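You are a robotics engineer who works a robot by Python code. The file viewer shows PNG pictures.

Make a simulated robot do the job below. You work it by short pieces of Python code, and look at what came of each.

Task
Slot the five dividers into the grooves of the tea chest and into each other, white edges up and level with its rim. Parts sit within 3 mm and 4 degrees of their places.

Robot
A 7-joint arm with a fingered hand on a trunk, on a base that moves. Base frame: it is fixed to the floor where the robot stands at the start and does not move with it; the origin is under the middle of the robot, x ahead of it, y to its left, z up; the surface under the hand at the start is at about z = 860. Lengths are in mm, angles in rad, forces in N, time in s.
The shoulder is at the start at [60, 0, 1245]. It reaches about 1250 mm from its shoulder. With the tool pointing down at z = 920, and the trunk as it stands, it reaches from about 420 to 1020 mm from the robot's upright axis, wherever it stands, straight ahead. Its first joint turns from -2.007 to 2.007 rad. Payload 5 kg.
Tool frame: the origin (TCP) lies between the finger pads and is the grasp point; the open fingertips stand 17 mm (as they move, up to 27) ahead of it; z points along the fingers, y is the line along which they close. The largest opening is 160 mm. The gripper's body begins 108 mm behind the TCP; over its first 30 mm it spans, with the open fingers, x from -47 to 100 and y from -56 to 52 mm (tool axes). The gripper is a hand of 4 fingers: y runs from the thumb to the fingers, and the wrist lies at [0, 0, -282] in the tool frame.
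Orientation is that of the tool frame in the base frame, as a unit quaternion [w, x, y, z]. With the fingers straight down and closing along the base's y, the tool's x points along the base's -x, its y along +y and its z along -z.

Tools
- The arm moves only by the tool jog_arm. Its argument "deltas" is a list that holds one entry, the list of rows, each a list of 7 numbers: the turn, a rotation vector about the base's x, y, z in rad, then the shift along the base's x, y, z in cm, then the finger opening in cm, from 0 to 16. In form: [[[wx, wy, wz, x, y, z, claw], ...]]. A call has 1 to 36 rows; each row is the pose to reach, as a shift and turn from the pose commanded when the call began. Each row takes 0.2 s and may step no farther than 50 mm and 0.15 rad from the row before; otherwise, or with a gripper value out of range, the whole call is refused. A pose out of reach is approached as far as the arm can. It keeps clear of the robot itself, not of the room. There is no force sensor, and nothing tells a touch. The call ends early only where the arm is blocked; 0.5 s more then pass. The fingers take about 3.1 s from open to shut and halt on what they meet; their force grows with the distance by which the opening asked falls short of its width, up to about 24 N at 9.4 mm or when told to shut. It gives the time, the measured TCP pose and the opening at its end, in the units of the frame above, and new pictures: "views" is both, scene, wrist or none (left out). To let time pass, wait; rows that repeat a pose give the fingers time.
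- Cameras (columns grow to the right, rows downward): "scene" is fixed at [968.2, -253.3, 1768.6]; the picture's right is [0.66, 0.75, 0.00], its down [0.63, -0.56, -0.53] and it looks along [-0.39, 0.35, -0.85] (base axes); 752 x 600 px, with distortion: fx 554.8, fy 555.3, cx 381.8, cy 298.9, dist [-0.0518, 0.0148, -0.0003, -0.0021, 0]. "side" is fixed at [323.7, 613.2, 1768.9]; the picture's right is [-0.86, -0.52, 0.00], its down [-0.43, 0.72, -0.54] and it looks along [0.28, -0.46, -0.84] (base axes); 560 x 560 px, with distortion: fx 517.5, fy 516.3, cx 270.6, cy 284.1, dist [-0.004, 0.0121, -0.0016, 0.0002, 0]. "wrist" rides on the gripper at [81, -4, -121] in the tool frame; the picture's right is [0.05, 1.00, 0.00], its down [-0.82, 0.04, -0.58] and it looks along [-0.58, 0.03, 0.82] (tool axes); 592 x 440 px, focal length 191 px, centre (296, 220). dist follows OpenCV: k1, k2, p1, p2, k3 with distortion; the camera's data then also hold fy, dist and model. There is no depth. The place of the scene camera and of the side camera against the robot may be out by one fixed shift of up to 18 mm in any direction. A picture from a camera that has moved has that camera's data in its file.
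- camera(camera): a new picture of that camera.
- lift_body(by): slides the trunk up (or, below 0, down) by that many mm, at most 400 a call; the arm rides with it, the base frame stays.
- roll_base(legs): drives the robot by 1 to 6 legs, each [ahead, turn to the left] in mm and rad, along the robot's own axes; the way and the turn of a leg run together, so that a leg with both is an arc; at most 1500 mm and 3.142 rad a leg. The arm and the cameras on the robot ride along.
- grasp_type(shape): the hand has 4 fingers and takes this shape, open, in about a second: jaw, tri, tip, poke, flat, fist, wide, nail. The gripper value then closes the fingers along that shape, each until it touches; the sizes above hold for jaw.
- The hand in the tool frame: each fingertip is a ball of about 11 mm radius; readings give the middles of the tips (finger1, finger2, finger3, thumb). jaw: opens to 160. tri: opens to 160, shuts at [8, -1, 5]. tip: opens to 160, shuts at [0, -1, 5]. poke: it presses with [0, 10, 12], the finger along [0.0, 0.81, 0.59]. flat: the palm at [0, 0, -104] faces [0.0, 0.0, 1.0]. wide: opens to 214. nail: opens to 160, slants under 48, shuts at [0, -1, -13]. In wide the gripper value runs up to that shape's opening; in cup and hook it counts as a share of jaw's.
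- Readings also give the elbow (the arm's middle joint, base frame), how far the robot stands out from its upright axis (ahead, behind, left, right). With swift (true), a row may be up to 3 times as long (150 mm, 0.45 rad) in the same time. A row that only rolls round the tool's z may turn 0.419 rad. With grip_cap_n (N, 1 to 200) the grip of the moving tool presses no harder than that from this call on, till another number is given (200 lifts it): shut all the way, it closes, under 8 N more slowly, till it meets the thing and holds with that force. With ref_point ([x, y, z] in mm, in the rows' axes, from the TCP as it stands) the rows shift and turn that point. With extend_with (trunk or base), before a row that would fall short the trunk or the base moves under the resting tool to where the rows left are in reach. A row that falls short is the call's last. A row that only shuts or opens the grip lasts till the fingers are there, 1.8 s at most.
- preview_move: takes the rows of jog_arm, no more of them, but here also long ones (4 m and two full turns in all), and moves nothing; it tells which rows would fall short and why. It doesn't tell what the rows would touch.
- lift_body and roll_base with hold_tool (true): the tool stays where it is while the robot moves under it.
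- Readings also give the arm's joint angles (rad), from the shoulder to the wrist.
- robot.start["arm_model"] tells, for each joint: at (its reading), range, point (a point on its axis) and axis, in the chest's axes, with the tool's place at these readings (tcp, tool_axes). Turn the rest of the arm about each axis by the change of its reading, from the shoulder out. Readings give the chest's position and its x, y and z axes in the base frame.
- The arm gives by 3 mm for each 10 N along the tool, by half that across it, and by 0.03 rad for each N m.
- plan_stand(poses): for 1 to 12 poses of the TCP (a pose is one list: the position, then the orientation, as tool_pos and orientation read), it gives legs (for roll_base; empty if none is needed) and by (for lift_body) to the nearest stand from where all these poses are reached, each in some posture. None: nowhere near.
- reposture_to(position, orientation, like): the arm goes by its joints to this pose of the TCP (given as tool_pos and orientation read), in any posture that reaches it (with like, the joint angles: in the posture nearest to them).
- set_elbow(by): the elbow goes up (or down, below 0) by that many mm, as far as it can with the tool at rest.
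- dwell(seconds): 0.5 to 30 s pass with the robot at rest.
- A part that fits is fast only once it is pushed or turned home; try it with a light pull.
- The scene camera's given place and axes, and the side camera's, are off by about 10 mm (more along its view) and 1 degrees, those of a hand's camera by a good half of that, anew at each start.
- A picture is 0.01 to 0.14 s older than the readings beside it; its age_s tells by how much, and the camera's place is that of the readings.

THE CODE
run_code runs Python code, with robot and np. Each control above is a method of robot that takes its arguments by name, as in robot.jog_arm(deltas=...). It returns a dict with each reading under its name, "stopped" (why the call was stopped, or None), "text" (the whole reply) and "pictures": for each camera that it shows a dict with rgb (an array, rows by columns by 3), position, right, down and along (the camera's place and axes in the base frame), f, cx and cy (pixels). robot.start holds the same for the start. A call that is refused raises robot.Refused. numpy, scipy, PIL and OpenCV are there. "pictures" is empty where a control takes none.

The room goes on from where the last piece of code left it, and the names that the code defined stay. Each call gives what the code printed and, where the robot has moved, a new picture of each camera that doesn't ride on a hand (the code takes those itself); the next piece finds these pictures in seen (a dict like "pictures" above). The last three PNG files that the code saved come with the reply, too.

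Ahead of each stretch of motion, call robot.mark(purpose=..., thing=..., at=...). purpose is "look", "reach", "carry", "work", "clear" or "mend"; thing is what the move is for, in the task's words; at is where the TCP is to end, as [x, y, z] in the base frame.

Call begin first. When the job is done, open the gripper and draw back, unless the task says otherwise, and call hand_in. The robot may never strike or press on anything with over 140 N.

Request:
begin()

```text
The code runs in /workdir/runs/start0.
clock: 0.0
tool_pos: [509.6, -237.1, 1114.5]
orientation: [0.0, -0.001, 1.0, 0.0]
finger_gap: 160.4
shape: jaw
fingertips: [[30.2, 89.5, 7.5], [-0.2, 90.0, 7.2], [-29.1, 89.9, 7.3], [0.0, -92.3, 3.3]]
joint angles: [1.033, 0.319, 0.63, 2.157, -0.278, 0.744, -1.792]
elbow: [178.5, -151.4, 1709.2]
trunk travel left (down, up): [-600.0, 390.0]
robot x, y, heading: [-0.1, -1.9, -0.003]
stands out: [573.0, 310.0, 350.0, 350.0]
chest position: [0.7, -1.2, 1244.0]
chest axes: [[1.0, 0.0, 0.0], [0.0, 1.0, 0.0], [0.0, 0.0, 1.0]]
at 0 s; pictures: scene, side
```

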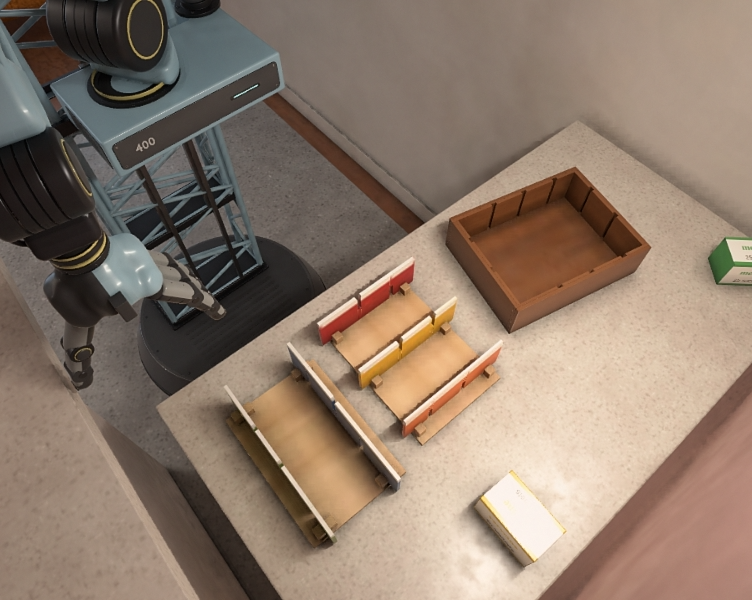

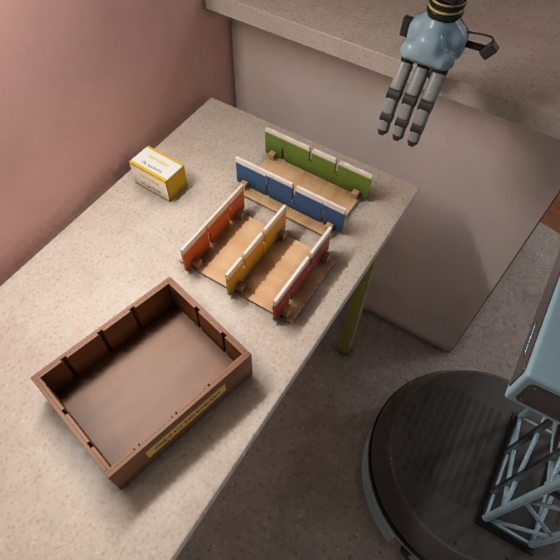

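```python
import numpy as np, cv2
from PIL import Image
print({k:(v if k not in('pictures','text') else '') for k,v in robot.start.items()})
P=robot.start['pictures']
for k,v in P.items():
    print(k,{a:b for a,b in v.items() if a!='rgb'})
def crop(img,box,s,name):
    x0,y0,x1,y1=box
    im=cv2.resize(img[y0:y1,x0:x1],None,fx=s,fy=s,interpolation=cv2.INTER_CUBIC)
    Image.fromarray(im).save(name)
crop(P['scene']['rgb'],(200,230,520,570),4,'a.png')
crop(P['side']['rgb'],(160,110,400,340),5,'b.png')
w=robot.camera(camera='wrist')
print({a:b for a,b in w['pictures']['wrist'].items() if a!='rgb'})
crop(w['pictures']['wrist']['rgb'],(0,0,592,440),2,'c.png')
```

```text
{'stopped': None, 'text': '', 'clock': 0.0, 'tool_pos': [509.6, -237.1, 1114.5], 'orientation': [0.0, -0.001, 1.0, 0.0], 'finger_gap': 160.4, 'shape': 'jaw', 'fingertips': [[30.2, 89.5, 7.5], [-0.2, 90.0, 7.2], [-29.1, 89.9, 7.3], [0.0, -92.3, 3.3]], 'joint angles': [1.033, 0.319, 0.63, 2.157, -0.278, 0.744, -1.792], 'elbow': [178.5, -151.4, 1709.2], 'trunk travel left (down, up)': [-600.0, 390.0], 'robot x, y, heading': [-0.1, -1.9, -0.003], 'stands out': [573.0, 310.0, 350.0, 350.0], 'chest position': [0.7, -1.2, 1244.0], 'chest axes': [[1.0, 0.0, 0.0], [0.0, 1.0, 0.0], [0.0, 0.0, 1.0]], 'pictures': '', 'arm_model': {'at': [1.03358, 0.31905, 0.63076, 2.1567, -0.27716, 0.74351, -1.79176], 'range': [[-1.95477, 1.95477], [-0.31416, 2.70526], [-2.56563, 2.56563], [0.03491, 2.56563], [-2.86234, 2.86234], [-2.00713, 2.00713], [-3.00197, 3.00197]], 'point': [[59.9, 0.0, -99.9], [59.9, 0.0, 0.1], [84.0, -40.3, 142.3], [178.9, -149.9, 463.1], [303.5, -190.0, 382.7], [510.5, -236.5, 152.1], [510.5, -236.5, 82.1]], 'axis': [[0.0, 0.0, -1.0], [0.8591, 0.5118, 0.0], [0.1605, -0.2695, 0.9495], [0.4072, 0.8944, 0.185],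 [0.6604, -0.1484, -0.7361], [0.219, 0.9757, -0.0002], [-0.0001, -0.0002, -1.0]], 'slides': [False, False, False, False, False, False, False], 'tcp': [510.5, -236.5, -129.6], 'tool_axes': [[-1.0, -0.0002, 0.0001], [-0.0002, 1.0, -0.0002], [-0.0001, -0.0002, -1.0]]}}
scene {'position': array([ 968.2, -253.3, 1768.6]), 'right': array([0.6641, 0.7477, 0.    ]), 'down': array([ 0.6349, -0.5639, -0.528 ]), 'along': array([-0.3948,  0.3507, -0.8492]), 'f': 554.8, 'cx': 381.8, 'cy': 298.9, 'fy': 555.3, 'dist': array([-0.0518,  0.0148, -0.0003, -0.0021,  0.    ]), 'model': 'radial', 'age_s': 0.037}
wrist {'position': array([ 429.2, -241.5, 1235.9]), 'right': array([-5.120e-02,  9.987e-01,  4.000e-04]), 'down': array([0.815 , 0.0416, 0.578 ]), 'along': array([ 0.5773,  0.03  , -0.816 ]), 'f': 190.6, 'cx': 296.0, 'cy': 220.0, 'age_s': 0.027}
side {'position': array([ 323.7,  613.2, 1768.9]), 'right': array([-0.8562, -0.5166,  0.    ]), 'down': array([-0.434 ,  0.7193, -0.5424]), 'along': array([ 0.2802, -0.4644, -0.8401]), 'f': 517.5, 'cx': 270.6, 'cy': 284.1, 'fy': 516.3, 'dist': array([-0.004 ,  0.0121, -0.0016,  0.0002,  0.    ]), 'model': 'radial', 'age_s': 0.017}
{'position': array([ 429.2, -241.5, 1235.9]), 'right': array([-5.120e-02,  9.987e-01,  4.000e-04]), 'down': array([0.815 , 0.0416, 0.578 ]), 'along': array([ 0.5773,  0.03  , -0.816 ]), 'f': 190.6, 'cx': 296.0, 'cy': 220.0, 'age_s': 0.027}
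at 0 s; pictures: a.png, b.png, c.png
```

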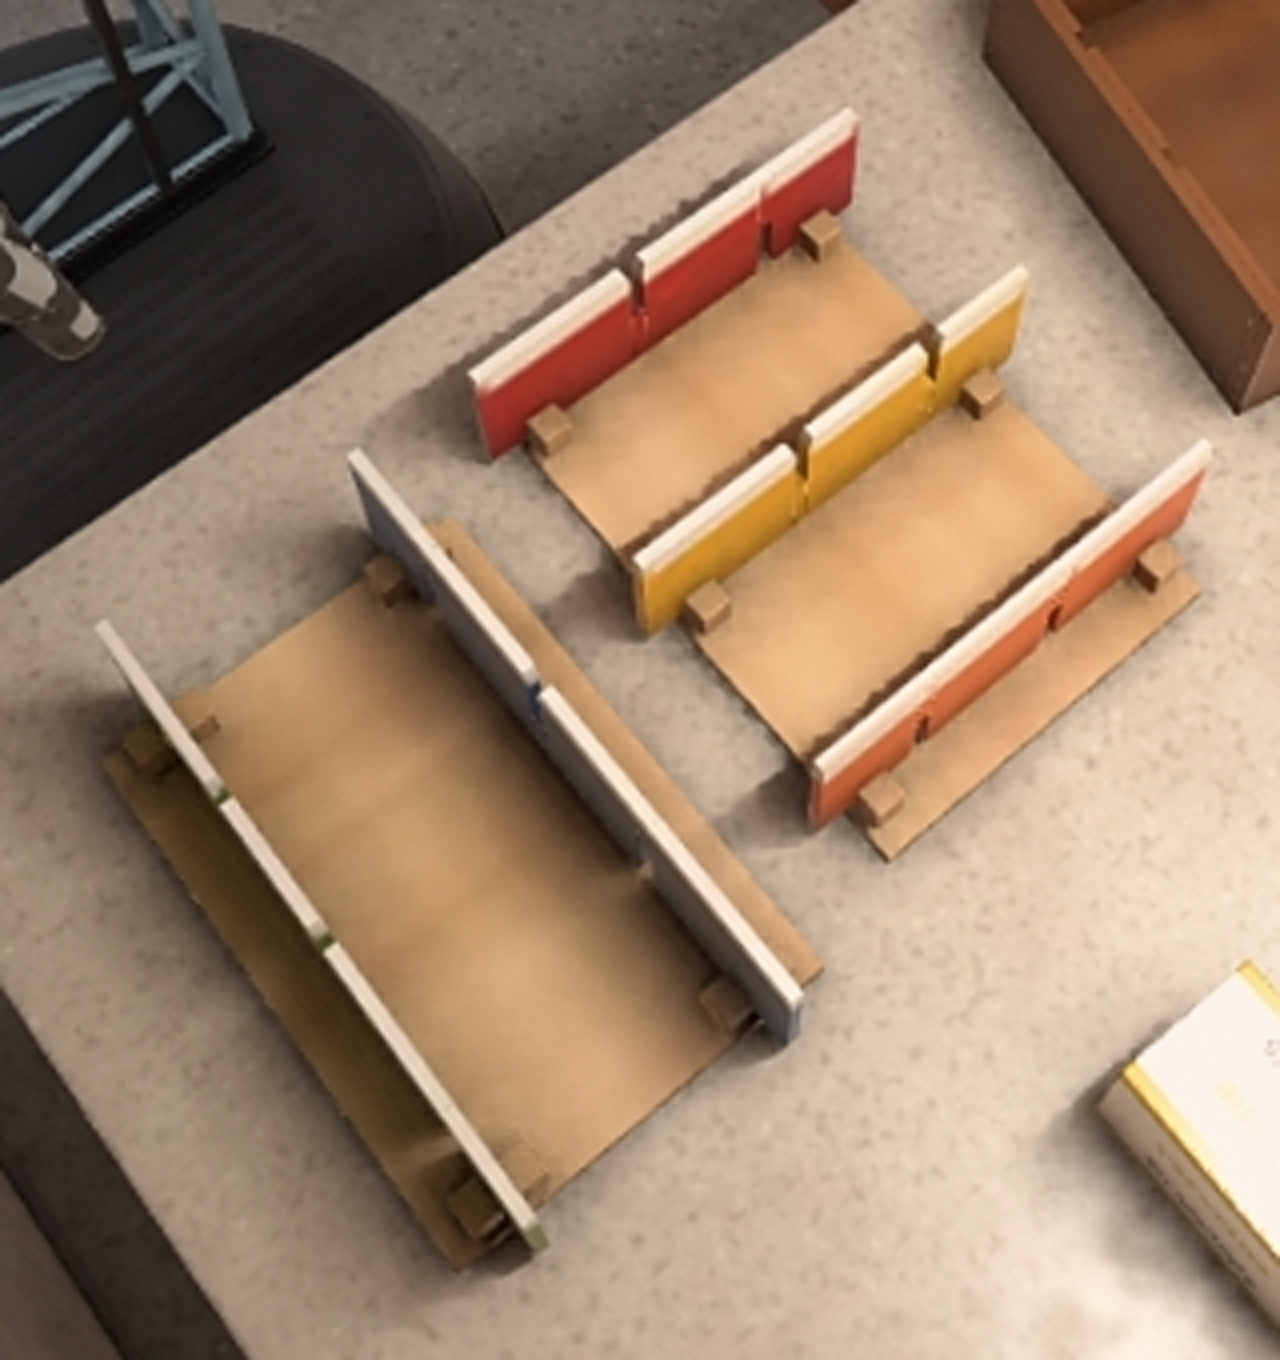

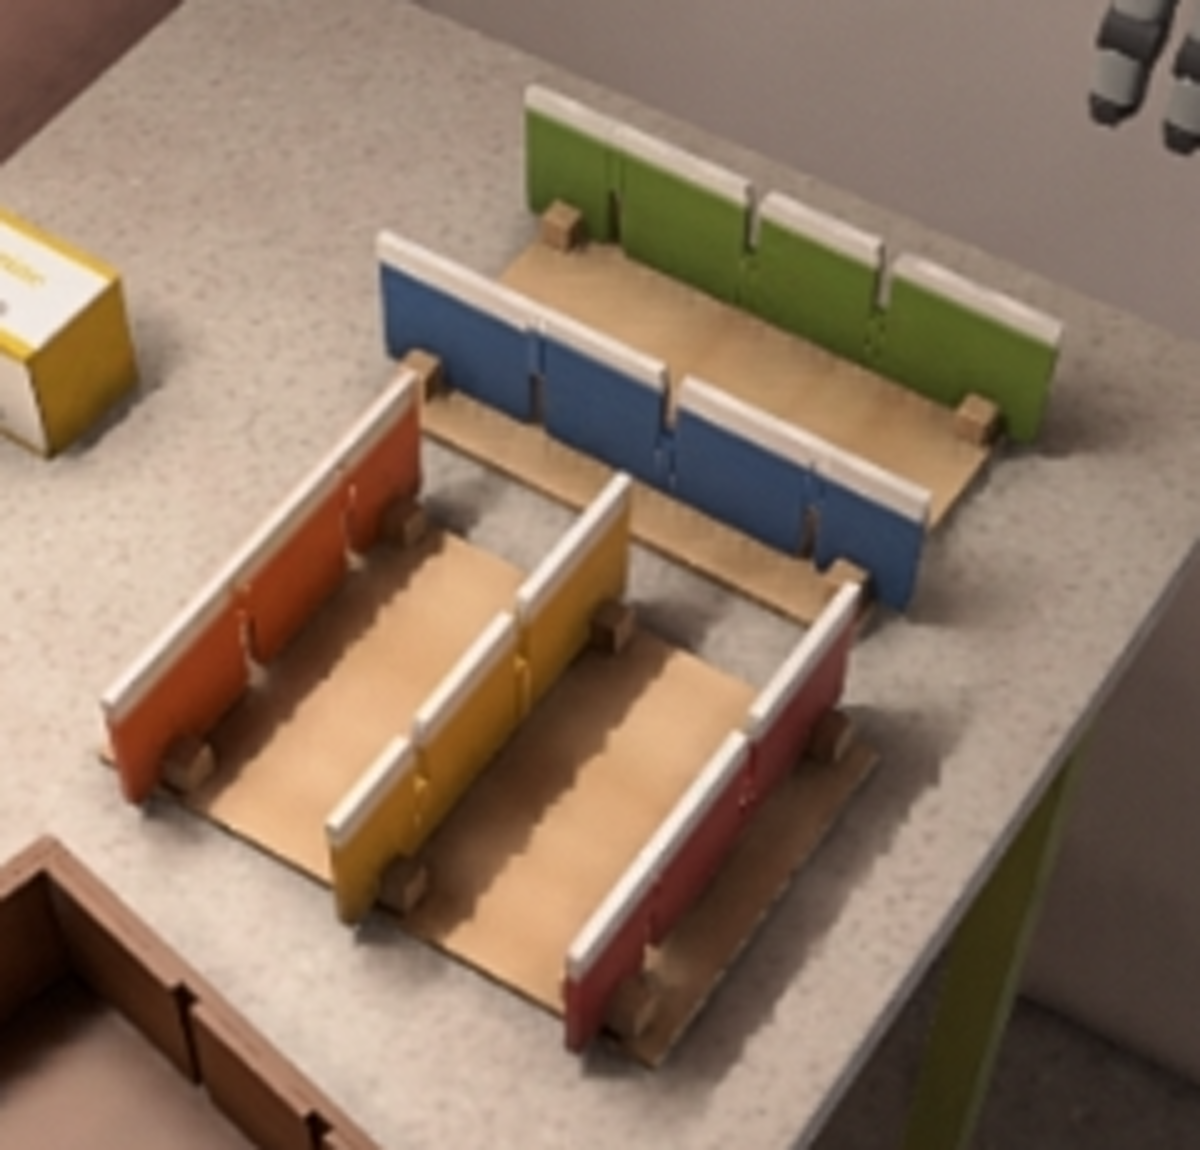

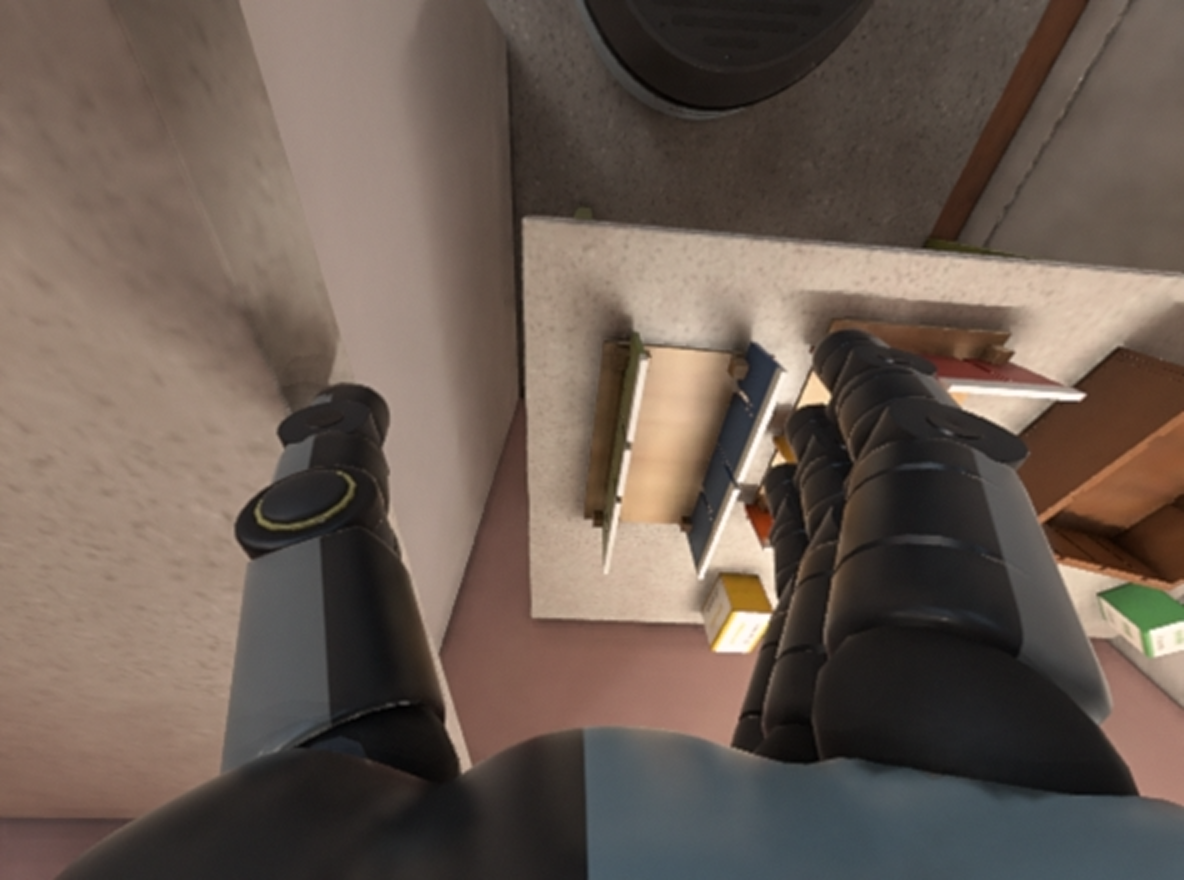

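```python
def grab(cam,n=8):
    ims=[];p=None
    for i in range(n):
        p=robot.camera(camera=cam)['pictures'][cam]
        ims.append(p['rgb'].astype(np.float32))
    p=dict(p); p['rgb']=np.clip(np.mean(ims,0),0,255).round().astype(np.uint8); p['sd']=float(np.std(ims,0).mean())
    return p
S0={c:grab(c,12) for c in('scene','side','wrist')}
print({c:S0[c]['sd'] for c in S0}, robot.camera(camera='scene')['clock'] if 'clock' in robot.camera(camera='scene') else None)
def crop(img,box,s,name,grid=10,gamma=1.0,pts=None,lines=None):
    x0,y0,x1,y1=box
    im=img[y0:y1,x0:x1].astype(np.float32)/255
    im=(np.clip(cv2.resize(im,None,fx=s,fy=s,interpolation=cv2.INTER_CUBIC),0,1)**gamma*255).astype(np.uint8).copy()
    T=lambda p:(int(round(((p[0]-x0+.5)*s-.5)*16)),int(round(((p[1]-y0+.5)*s-.5)*16)))
    if grid:
        for x in range((x0//grid+1)*grid,x1,grid):
            X=int((x-x0+.5)*s); cv2.line(im,(X,0),(X,8),(0,255,255),1); cv2.putText(im,str(x),(X-12,20),0,0.35,(0,255,255),1)
        for y in range((y0//grid+1)*grid,y1,grid):
            Y=int((y-y0+.5)*s); cv2.line(im,(0,Y),(8,Y),(0,255,255),1); cv2.putText(im,str(y),(10,Y+4),0,0.35,(0,255,255),1)
    if lines is not None:
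        for l in lines:
            cv2.line(im,T(l[0]),T(l[1]),(0,255,0),1,cv2.LINE_AA,4)
    if pts is not None:
        for p in pts: cv2.circle(im,T(p),40,(0,255,255),1,cv2.LINE_AA,4)
    Image.fromarray(im).save(name)
crop(S0['scene']['rgb'],(435,155,665,345),6,'a.png',gamma=0.7)
crop(S0['side']['rgb'],(20,265,265,500),5,'b.png',gamma=0.7)
```

```text
{'scene': 0.7163004875183105, 'side': 0.7162119746208191, 'wrist': 3.5992002487182617} None
at 0 s; pictures: a.png, b.png
```

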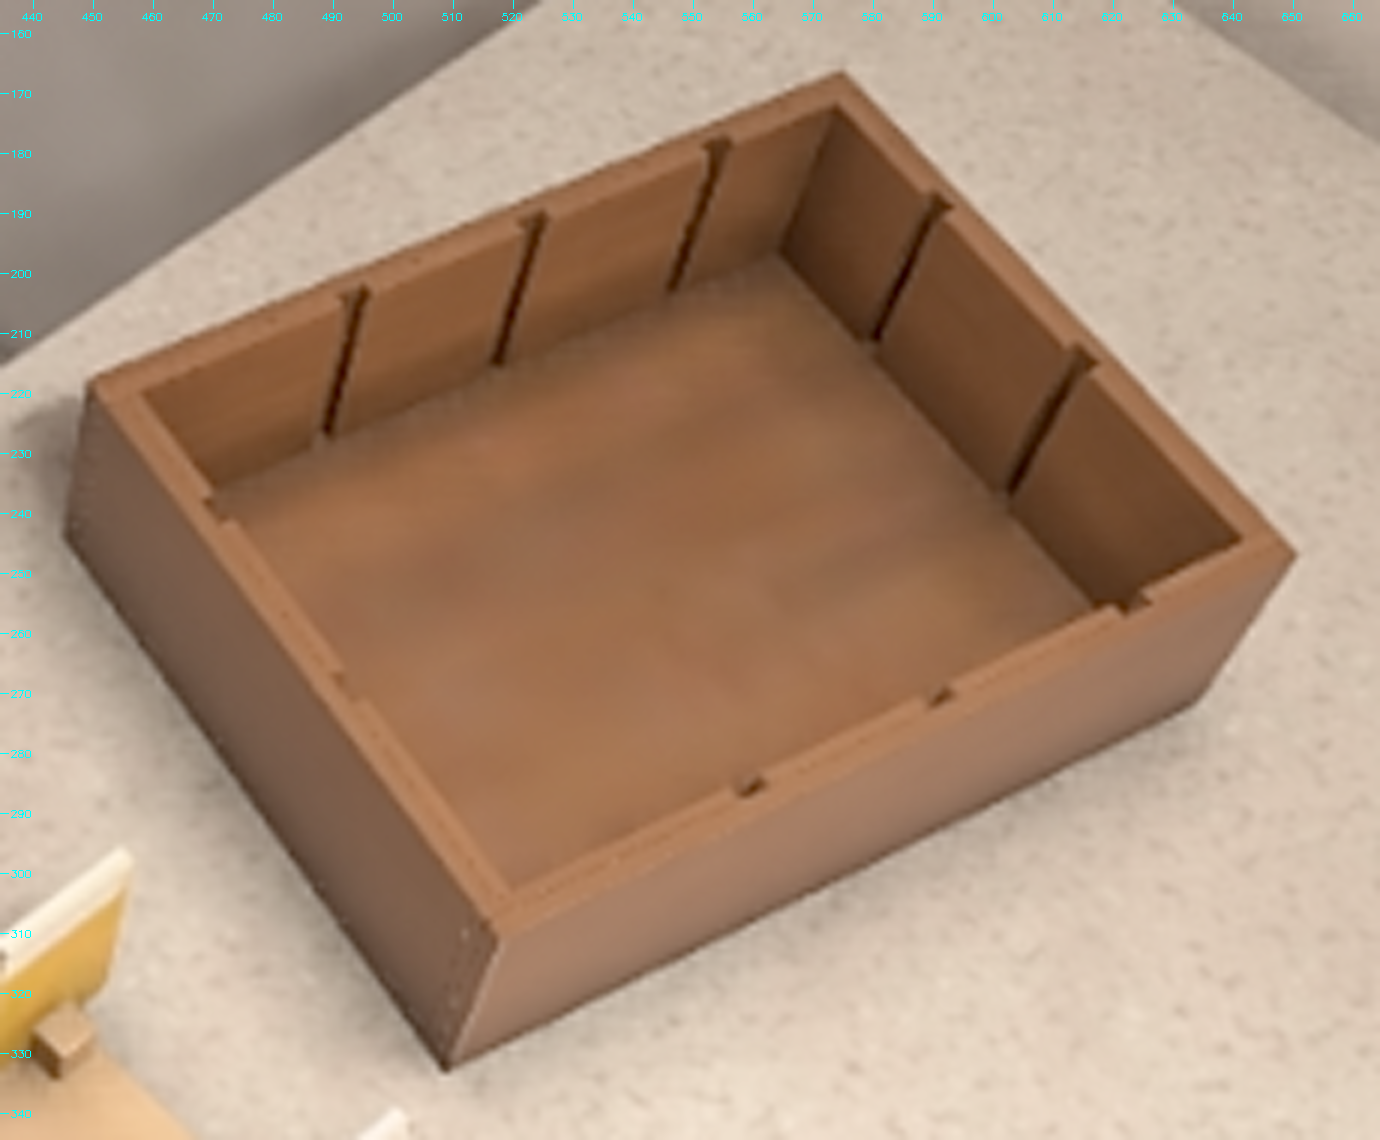

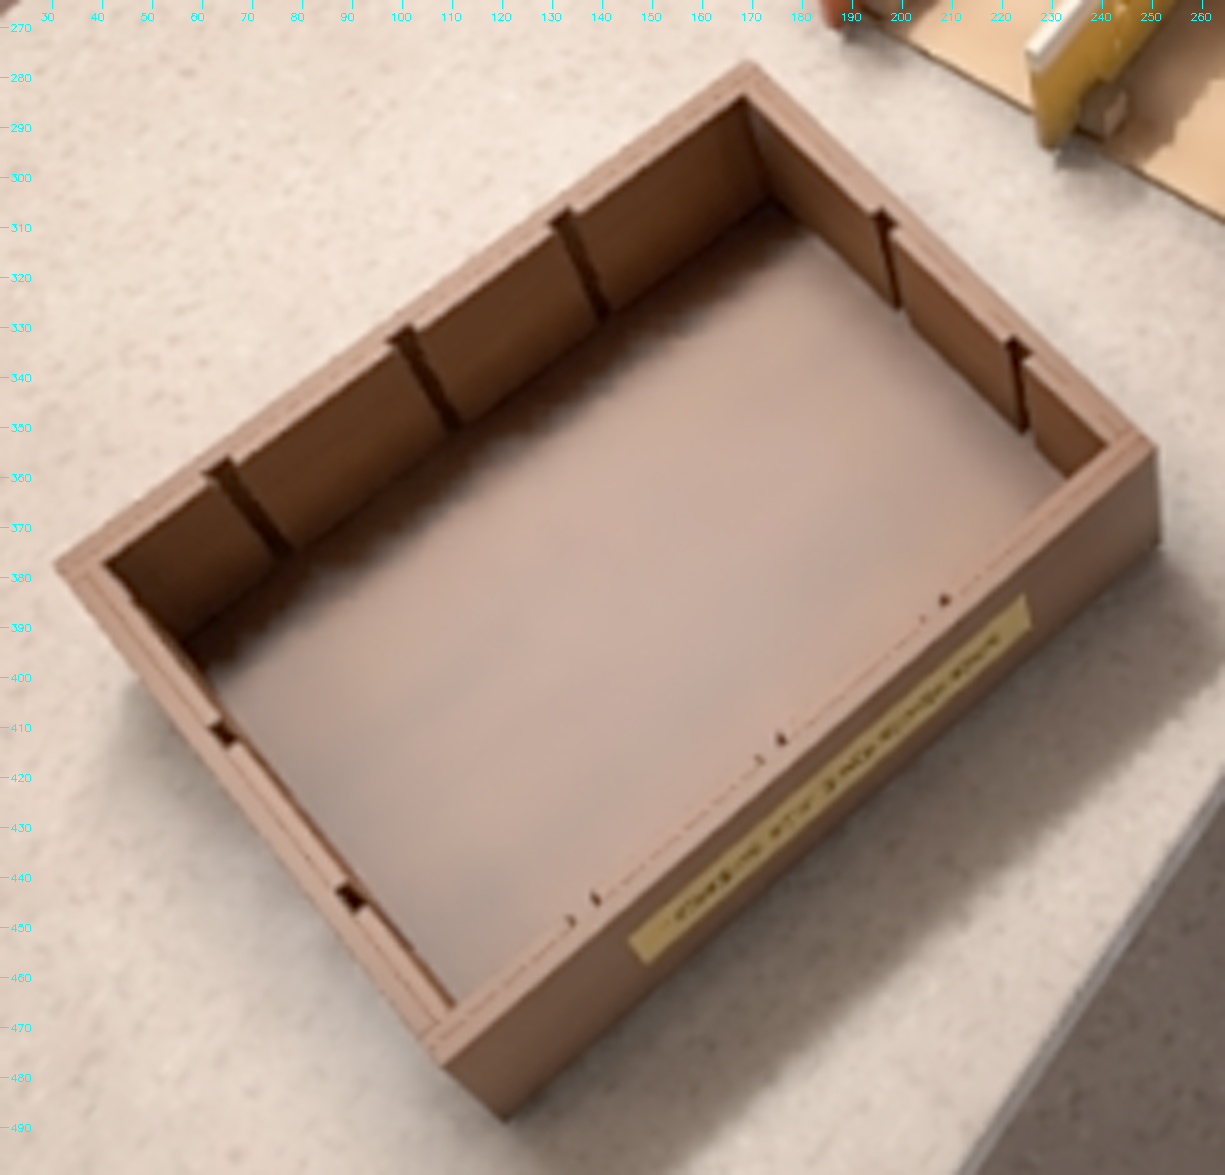

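```python
crop(S0['scene']['rgb'],(305,245,515,455),6,'a.png',gamma=0.9)
crop(S0['scene']['rgb'],(210,335,420,555),6,'b.png',gamma=0.7)
crop(S0['side']['rgb'],(170,120,385,330),6,'c.png',gamma=0.8)
```

```text
at 0 s; pictures: a.png, b.png, c.png
```

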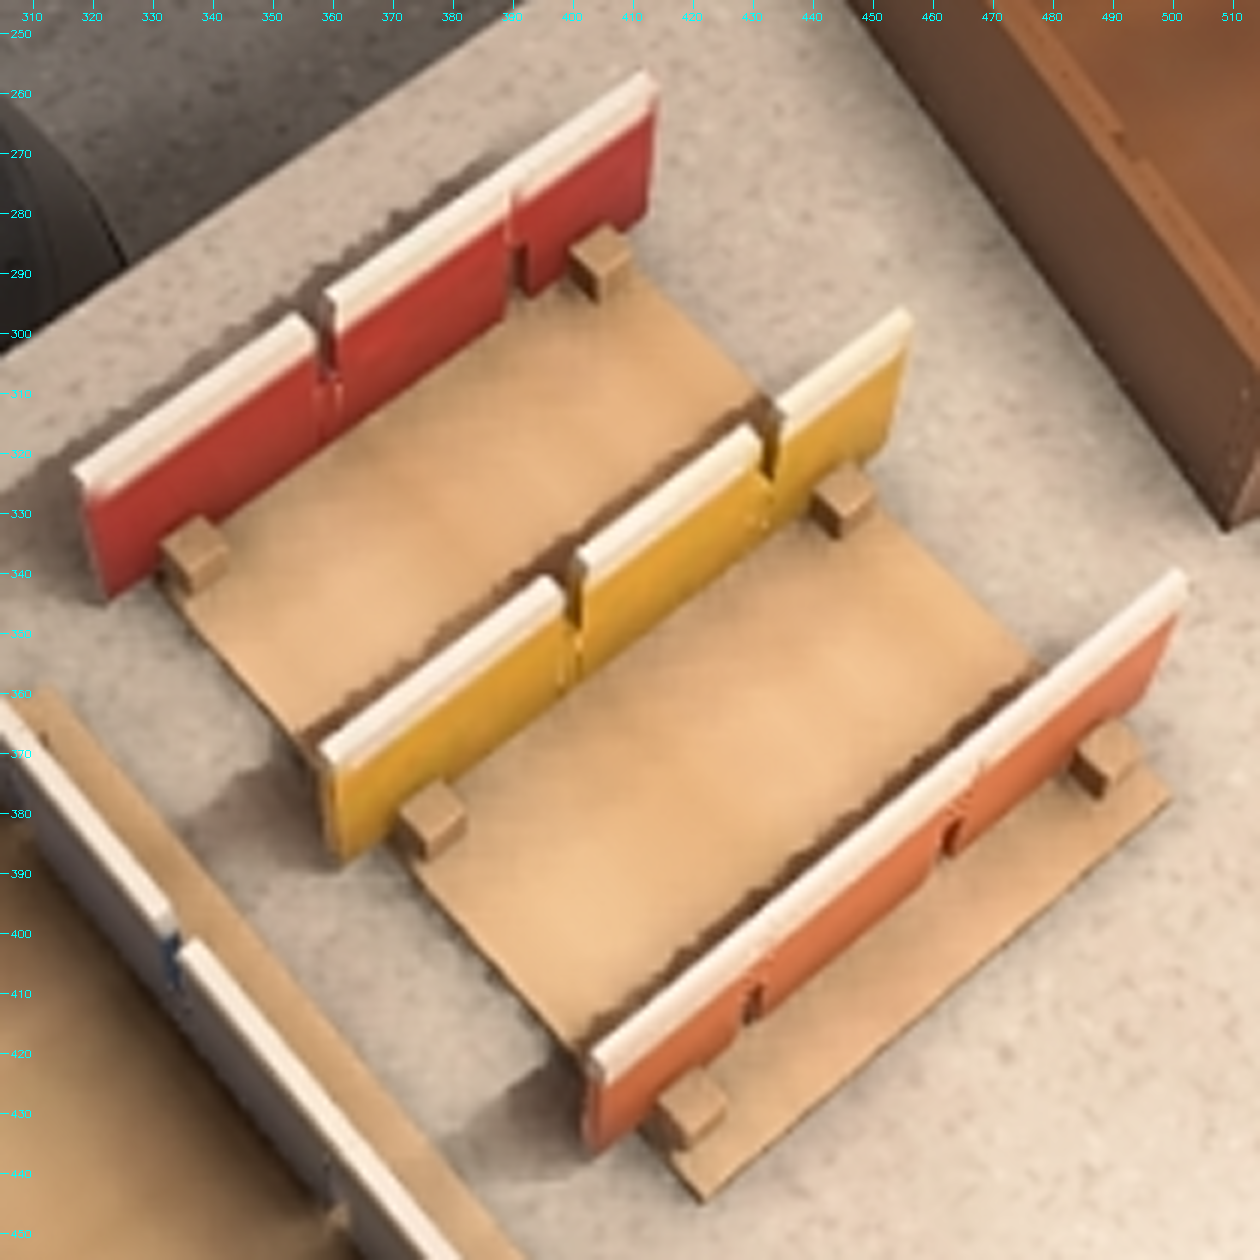

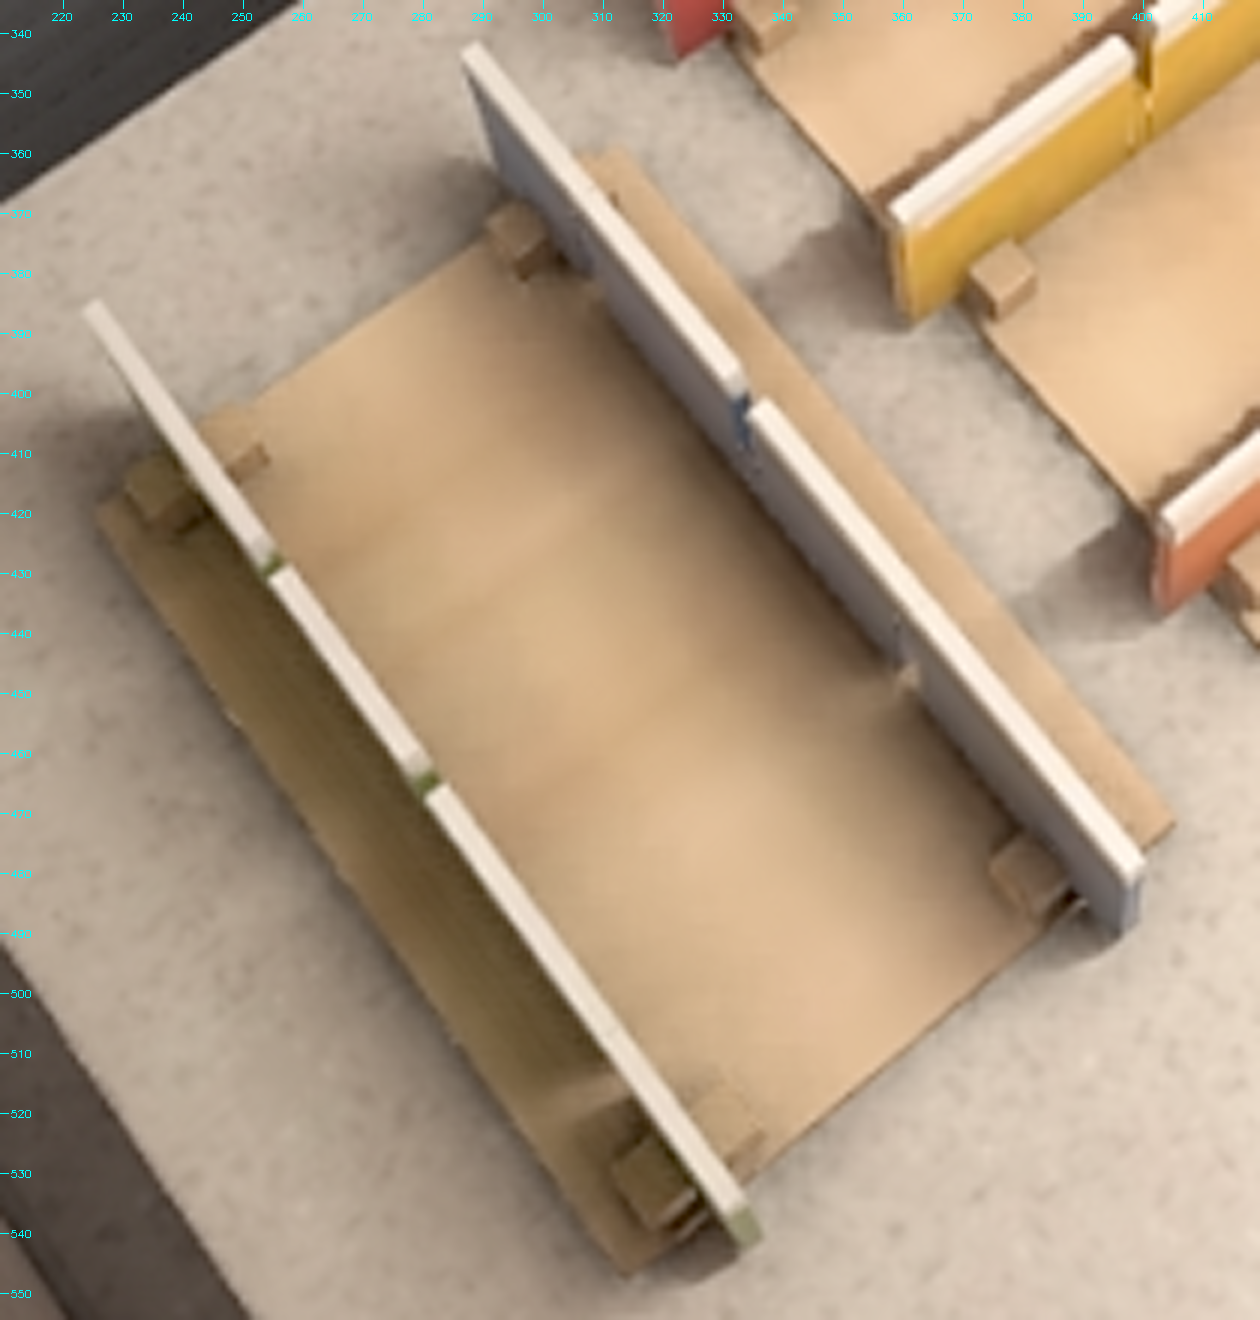

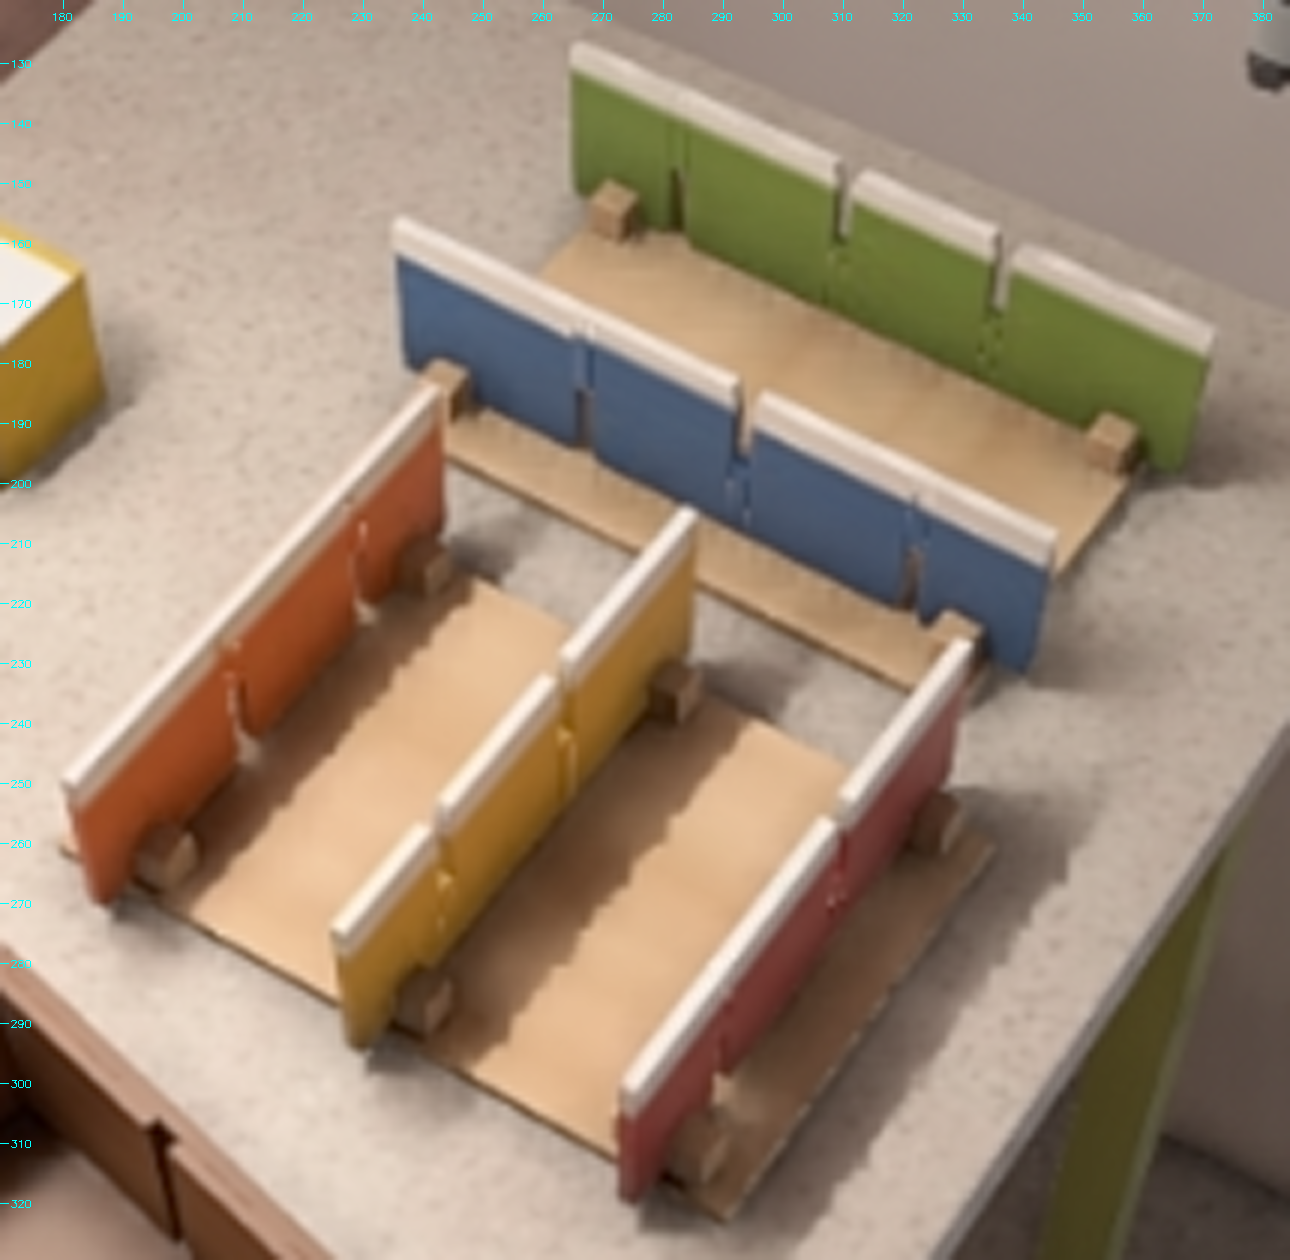

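```python
from scipy.spatial.transform import Rotation as Rot
from scipy.optimize import least_squares
def camof(p):
    R=np.array([p['right'],p['down'],p['along']],float)
    U,_,Vt=np.linalg.svd(R); R=U@Vt
    return dict(R=R,C=np.array(p['position'],float),fx=p['f'],fy=p.get('fy',p['f']),cx=p['cx'],cy=p['cy'],d=np.array(p.get('dist',np.zeros(5)),float))
def proj(c,X):
    X=np.atleast_2d(np.asarray(X,float)); q=(X-c['C'])@c['R'].T
    x=q[:,0]/q[:,2]; y=q[:,1]/q[:,2]; r2=x*x+y*y; k1,k2,p1,p2,k3=c['d']
    g=1+k1*r2+k2*r2**2+k3*r2**3
    xd=x*g+2*p1*x*y+p2*(r2+2*x*x); yd=y*g+p1*(r2+2*y*y)+2*p2*x*y
    return np.c_[c['fx']*xd+c['cx'],c['fy']*yd+c['cy']]
def ray(c,uv):
    K=np.array([[c['fx'],0,c['cx']],[0,c['fy'],c['cy']],[0,0,1]])
    n=cv2.undistortPoints(np.array(uv,float).reshape(1,1,2),K,c['d']).ravel()
    d=c['R'].T@np.array([n[0],n[1],1]); return d/np.linalg.norm(d)
def onz(c,uv,z):
    d=ray(c,uv); return c['C']+d*(z-c['C'][2])/d[2]
def tri(obs):
    A=np.zeros((3,3));b=np.zeros(3)
    for c,uv in obs:
        d=ray(c,uv);M=np.eye(3)-np.outer(d,d);A+=M;b+=M@c['C']
    X=np.linalg.solve(A,b)
    return X,[np.round(proj(c,X)[0]-uv,1) for c,uv in obs]
def px(o,s): return lambda X,Y: np.array([o[0]+(X+.5)/s-.5,o[1]+(Y+.5)/s-.5])
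a=px((305,245),6);b=px((210,335),6);c_=px((170,120),6);sc=px((435,155),6);sd=px((20,265),5)
PK={'r0':(a(80,474),c_(965,642)),'r1':(a(647,76),c_(629,1092)),'rn':(a(317,307.5),c_(838,810)),
'y0':(a(327,750),c_(689,510)),'y1':(a(904,313),c_(340,932)),'yn0':(a(567,568.5),c_(558.5,666)),'yn1':(a(764.5,418.5),c_(435.5,816.5)),
'o0':(a(596,1059),c_(433,384)),'o1':(a(1181,574),c_(71,786)),
'b0':(b(470,48),c_(1052,535)),'b1':(b(1135,865),c_(398,221)),'bn':(b(747,394),c_(749,389)),
'g0':(b(92,308),c_(1211,331)),'g1':(b(733,1208),c_(576,46)),'gn0':(b(273,561.5),c_(1007.5,241.5)),'gn1':(b(426,776.5),c_(848,168)),
'A':(sc(86,381),sd(1158,447)),'B':(sc(843,69),sd(443,1066)),'C':(sc(1298,552),sd(53,565)),'D':(sc(500,935),sd(749,59)),
'Ai':(sc(142,394),sd(1110,444)),'Bi':(sc(836,104),sd(455,1004)),'Ci':(sc(1244,539),sd(102,564)),'Di':(sc(511,893),sd(746,95)),
'Ab':(sc(64,538),sd(1161,541)),'T0':(np.array([157,406.]),np.array([418,188.]))}
C0={k:camof(S0[k]) for k in S0}
X0={}
np.set_printoptions(suppress=True,precision=2,linewidth=160)
for k,(u,v) in PK.items():
    X0[k],e=tri([(C0['scene'],u),(C0['side'],v)]); print(k,X0[k],e)
for p,q in [('r0','r1'),('r0','rn'),('y0','y1'),('y0','yn0'),('y0','yn1'),('o0','o1'),('b0','b1'),('b0','bn'),('g0','g1'),('g0','gn0'),('g0','gn1'),('A','B'),('B','C'),('C','D'),('D','A'),('Ai','Bi'),('Bi','Ci')]:
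    d=X0[q]-X0[p];print(p,q,round(np.linalg.norm(d),1),round(np.degrees(np.arctan2(d[1],d[0])),1))
crop(S0['wrist']['rgb'],(250,95,592,335),4,'c.png',gamma=0.8,pts=proj(C0['wrist'],np.array(list(X0.values()))))
```

```text
r0 [559.53 -25.44 951.54] [array([3.9, 1.1]), array([ 3.3, -0.8])]
r1 [564.97 187.54 953.54] [array([3.4, 0.7]), array([ 3.4, -0.5])]
rn [561.95  59.65 952.81] [array([3.7, 1. ]), array([ 3.4, -0.6])]
y0 [669.36 -28.11 950.88] [array([4. , 0.9]), array([ 3.1, -0.5])]
y1 [674.53 184.96 953.1 ] [array([2.9, 0.4]), array([ 2.7, -0.2])]
yn0 [671.57  56.24 952.35] [array([3.5, 0.7]), array([ 2.9, -0.4])]
yn1 [673.16 130.51 952.4 ] [array([3.2, 0.6]), array([ 2.8, -0.3])]
o0 [779.31 -32.53 949.31] [array([3.7, 0.7]), array([ 2.6, -0.3])]
o1 [783.78 182.19 950.73] [array([2.3, 0.3]), array([ 2., -0.])]
b0 [555.52 -84.41 951.19] [array([4.5, 1.3]), array([ 3.6, -1. ])]
b1 [837.56 -97.26 946.82] [array([3.4, 0.7]), array([ 2.3, -0.2])]
bn [681.76 -90.98 947.93] [array([3.7, 0.9]), array([ 2.7, -0.5])]
g0 [ 550.68 -205.09  948.77] [array([4.9, 1.6]), array([ 3.6, -1.2])]
g1 [ 833.56 -219.41  942.84] [array([3.9, 0.9]), array([ 2.3, -0.4])]
gn0 [ 637.03 -209.34  945.71] [array([4.3, 1.2]), array([ 3. , -0.9])]
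gn1 [ 706.95 -212.64  945.8 ] [array([4.3, 1.1]), array([ 2.8, -0.7])]
A [544.75 300.74 956.47] [array([2.9, 0.5]), array([ 3.2, -0.3])]
B [619.26 587.24 962.73] [array([ 1.5, -0.1]), array([ 2.1, -0.1])]
C [839.29 531.65 958.96] [array([ 1. , -0.1]), array([1.2, 0.1])]
D [764.89 244.85 954.15] [array([2.4, 0.2]), array([2.1, 0. ])]
Ai [559.92 309.21 957.3 ] [array([2.4, 0.4]), array([ 2.7, -0.2])]
Bi [627.99 571.59 963.22] [array([ 1.5, -0.1]), array([ 2. , -0.1])]
Ci [825.23 522.89 959.29] [array([ 1.1, -0.1]), array([1.2, 0.1])]
Di [757.04 258.26 953.04] [array([2. , 0.2]), array([1.9, 0. ])]
Ab [545.65 301.45 875.37] [array([2.9, 0.5]), array([ 3.2, -0.3])]
T0 [ 461.27 -309.02  863.13] [array([5.3, 1.7]), array([ 3.8, -1.5])]
r0 r1 213.1 88.5
r0 rn 85.1 88.4
y0 y1 213.1 88.6
y0 yn0 84.4 88.5
y0 yn1 158.7 88.6
o0 o1 214.8 88.8
b0 b1 282.4 -2.6
b0 bn 126.5 -3.0
g0 g1 283.3 -2.9
g0 gn0 86.5 -2.8
g0 gn1 156.5 -2.8
A B 296.1 75.4
B C 227.0 -14.2
C D 296.3 -104.5
D A 227.1 165.8
Ai Bi 271.1 75.5
Bi Ci 203.2 -13.9
at 0 s; pictures: c.png
```

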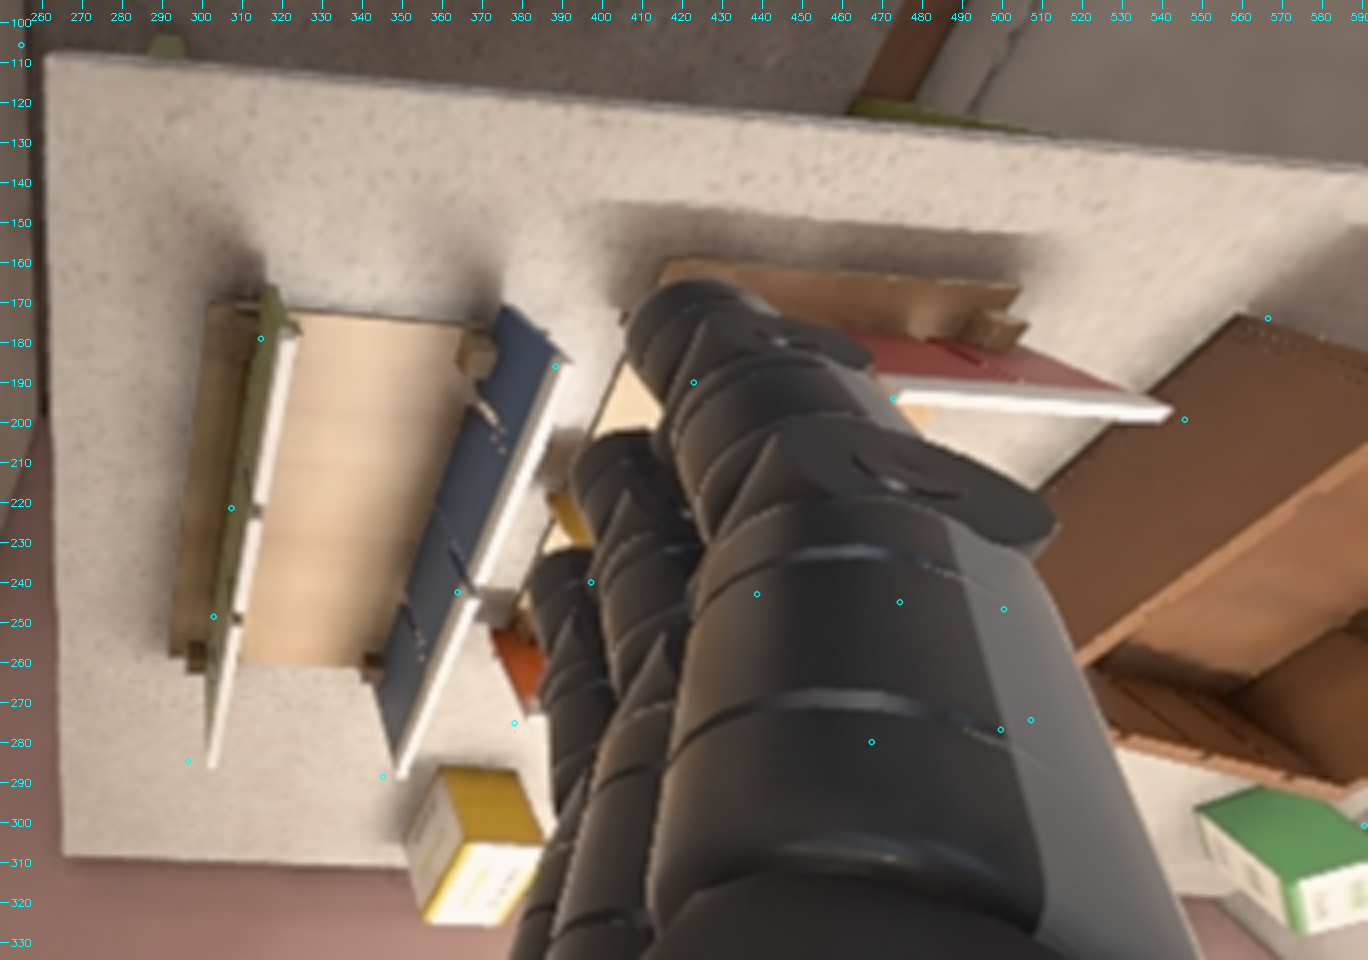

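```python
from scipy.ndimage import map_coordinates, gaussian_filter
PAR={};PRI={}
def addp(n,v,s):
    PAR[n]=np.atleast_1d(np.array(v,float)); PRI[n]=(PAR[n].copy(),np.ones_like(PAR[n])*np.array(s,float))
d2r=np.pi/180
for k in('scene','side'): addp('cam_'+k,np.zeros(6),[10,10,10,.7*d2r,.7*d2r,.7*d2r])
addp('cam_wrist',np.zeros(6),[3.5,3.5,3.5,.4*d2r,.4*d2r,.4*d2r])
addp('zt',860,4)
addp('chs',[113.5,148,12.3,80],20)   # half sizes, wall, height
addp('ch0',[692,416,-14.4*d2r],[50,50,.2])
addp('dv',[213,283,6.5,72,8],[10,10,1,10,3]) # short,long,thick,height,band
addp('ns',[-21.8,52.1],5); addp('nl',[-55,15,93.5],5)
addp('zr',78,15)
for k in 'ryobg':
    m=(X0[k+'0']+X0[k+'1'])/2; d=X0[k+'1']-X0[k+'0']
    addp(k+'0',[m[0],m[1],0,np.arctan2(d[1],d[0]),0,0],[50,50,.3,.2,.02,.002])
addp('tab',[461,-309,0],[50,50,.05])
VW={}
def addview(name,kind,p):
    VW[name]=dict(kind=kind,cam=camof(p),img=p['rgb'])
    if kind=='wrist': addp('v_'+name,np.zeros(6),[.4,.4,.4,.0015,.0015,.0015])
def rv(w):
    return cv2.Rodrigues(np.asarray(w,float))[0]
def cam(name,p=None):
    p=p or PAR; v=VW[name]; c=dict(v['cam']); e=p['cam_'+v['kind']]
    if v['kind']=='wrist': e=e+p['v_'+name]
    c['C']=c['C']+c['R'].T@e[:3]; c['R']=rv(e[3:])@c['R']; return c
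def Rz(a): return np.array([[np.cos(a),-np.sin(a),0],[np.sin(a),np.cos(a),0],[0,0,1]])
def Rx(a): return np.array([[1,0,0],[0,np.cos(a),-np.sin(a)],[0,np.sin(a),np.cos(a)]])
def Ry(a): return np.array([[np.cos(a),0,np.sin(a)],[0,1,0],[-np.sin(a),0,np.cos(a)]])
def pose(inst,p=None):
    p=p or PAR; q=p[inst]
    if inst.startswith('ch'): return Rz(q[2]),np.array([q[0],q[1],p['zt'][0]+p['chs'][3]])
    if inst=='tab': return Rz(q[2]),np.array([q[0],q[1],p['zt'][0]])
    return Rz(q[3])@Ry(q[5])@Rx(q[4]),np.array([q[0],q[1],p['zt'][0]+p['zr'][0]+q[2]])
def W(inst,X,p=None):
    R,t=pose(inst,p); return np.asarray(X,float)@R.T+t
def Ld(k,p): return p['dv'][0] if k in 'ryo' else p['dv'][1]
def notch(k,p):
    n=p['ns'] if k in 'ryo' else p['nl']
    return -n[::-1] if k in 'ob' else n
NT={'r':'TB','y':'TT','o':'BB','g':'TTB','b':'BTB'}
def keypt(n,p):
    hx,hy,t,H=p['chs']
    if n=='T0': return W('tab',[0,0,0],p)
    if n[0] in 'ABCD':
        sx,sy={'A':(-1,-1),'B':(-1,1),'C':(1,1),'D':(1,-1)}[n[0]]
        tt=t if n[1:]=='i' else 0
        return W('ch0',[sx*(hx-tt),sy*(hy-tt),-H if n[1:]=='b' else 0],p)
    k=n[0];L=Ld(k,p)
    x={'0':-L/2,'1':L/2}.get(n[1:])
    if x is None: x=notch(k,p)[{'rn':0,'yn0':0,'yn1':1,'bn':1,'gn0':0,'gn1':1}[n]]
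    return W(k+'0',[x,0,0],p)
for k in S0: addview(k+'0',k,S0[k])
PO=[]
for k,(u,v) in PK.items(): PO+=[('scene0',k,u),('side0',k,v)]
w=px((250,95),4)
for k,uv in {'g0':w(288,333),'g1':w(212,767),'gn0':w(256,512),'gn1':w(238,619),'b0':w(566,360),'b1':w(402,777),'bn':w(477,591),'r1':w(1168,413),'T0':w(46,54),'Ab':w(1239,313)}.items(): PO.append(('wrist0',k,uv))
PO+=[('scene0','Db',sc(446,1073)),('scene0','Cb',sc(1198,704)),('side0','Bb',sd(506,1121))]
def solve(free,resf,loss='soft_l1',verbose=True,nfev=30):
    free=list(free); sz=[len(PAR[n]) for n in free]; o=np.cumsum([0]+sz)
    x0=np.concatenate([PAR[n] for n in free]); m=np.concatenate([PRI[n][0] for n in free]); s=np.concatenate([PRI[n][1] for n in free])
    scl=np.minimum(s,np.where(s<0.6,0.003,1.0))
    def un(z):
        x=x0+z*scl;p=dict(PAR)
        for i,n in enumerate(free): p[n]=x[o[i]:o[i+1]]
        return p,x
    def f(z):
        p,x=un(z); r=resf(p)
        if loss: r=np.sign(r)*np.sqrt(4*np.log1p(r*r/4))
        return np.r_[r,(x-m)/s]
    def jac(z):
        f0=f(z);J=np.empty((len(f0),len(z)))
        for i in range(len(z)):
            zz=z.copy();zz[i]+=1e-3;J[:,i]=(f(zz)-f0)/1e-3
        return J
    R=least_squares(f,np.zeros(len(x0)),jac=jac,max_nfev=nfev,ftol=1e-5)
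    p,x=un(R.x); PAR.update(p); sdv=np.sqrt(np.diag(np.linalg.inv(R.jac.T@R.jac)))*scl
    if verbose:
        r=resf(PAR);print('n',len(r),'median|r|',np.median(abs(r)).round(2))
        for i,n in enumerate(free):
            if n.startswith('v_'): continue
            u=np.ones(sz[i])
            if sz[i]==6: u[3:]=1/d2r
            if n.startswith('ch') and n!='chs' or n=='tab': u[2]=1/d2r
            print(n,PAR[n]*u,'+-',sdv[o[i]:o[i+1]]*u)
def res_pts(p):
    cs={v:cam(v,p) for v in set(o[0] for o in PO)}
    return np.concatenate([(proj(cs[v],keypt(k,p))[0]-uv)/0.5 for v,k,uv in PO])
solve(PAR.keys(),res_pts,loss=None)
solve(PAR.keys(),res_pts,verbose=False)
r=res_pts(PAR).reshape(-1,2)*.5
print([(o[0],o[1],e.round(1)) for o,e in zip(PO,r) if abs(e).max()>.7])
```

```text
n 130 median|r| 0.42
cam_scene [12.06 -5.67 19.8   0.56  0.08 -0.26] +- [4.63 4.24 5.49 0.18 0.2  0.25]
cam_side [-5.52 13.04 -3.45 -0.28 -0.45  0.15] +- [5.58 4.62 6.71 0.16 0.21 0.26]
cam_wrist [-4.29  1.36 -1.18 -0.63 -0.08 -0.31] +- [3.17 3.   2.86 0.24 0.22 0.25]
zt [860.6] +- [3.23]
chs [113.73 148.9   11.88  82.12] +- [0.78 1.   0.31 0.96]
ch0 [694.37 421.59 -14.63] +- [4.56 5.06 0.29]
dv [212.28 282.48   6.5   72.     8.  ] +- [ 1.47  1.9   1.   10.    3.  ]
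ns [-21.7   51.83] +- [0.62 0.89]
nl [-53.86  14.91  93.5 ] +- [0.76 0.51 5.  ]
zr [82.71] +- [0.92]
r0 [563.16  86.75  -0.01  88.15   0.     0.05] +- [3.56 3.67 0.28 0.37 1.15 0.11]
y0 [672.53  83.73   0.09  88.28  -0.     0.04] +- [3.73 3.74 0.28 0.37 1.15 0.11]
o0 [781.74  80.03  -0.05  88.4    0.     0.04] +- [4.03 3.89 0.29 0.38 1.15 0.11]
b0 [696.01 -84.38   0.03  -2.42  -0.    -0.01] +- [3.63 3.43 0.27 0.33 1.15 0.11]
g0 [ 690.7  -203.74   -0.06   -2.74   -0.      0.01] +- [3.61 3.41 0.28 0.32 1.15 0.11]
tab [ 460.48 -301.29   -0.  ] +- [3.46 3.51 2.86]
[('side0', 'o1', array([-0.1, -0.9])), ('side0', 'Bi', array([-0.4,  0.8])), ('wrist0', 'g0', array([-0.2,  1.5]))]
at 0 s; pictures: none, as the robot has not moved
```

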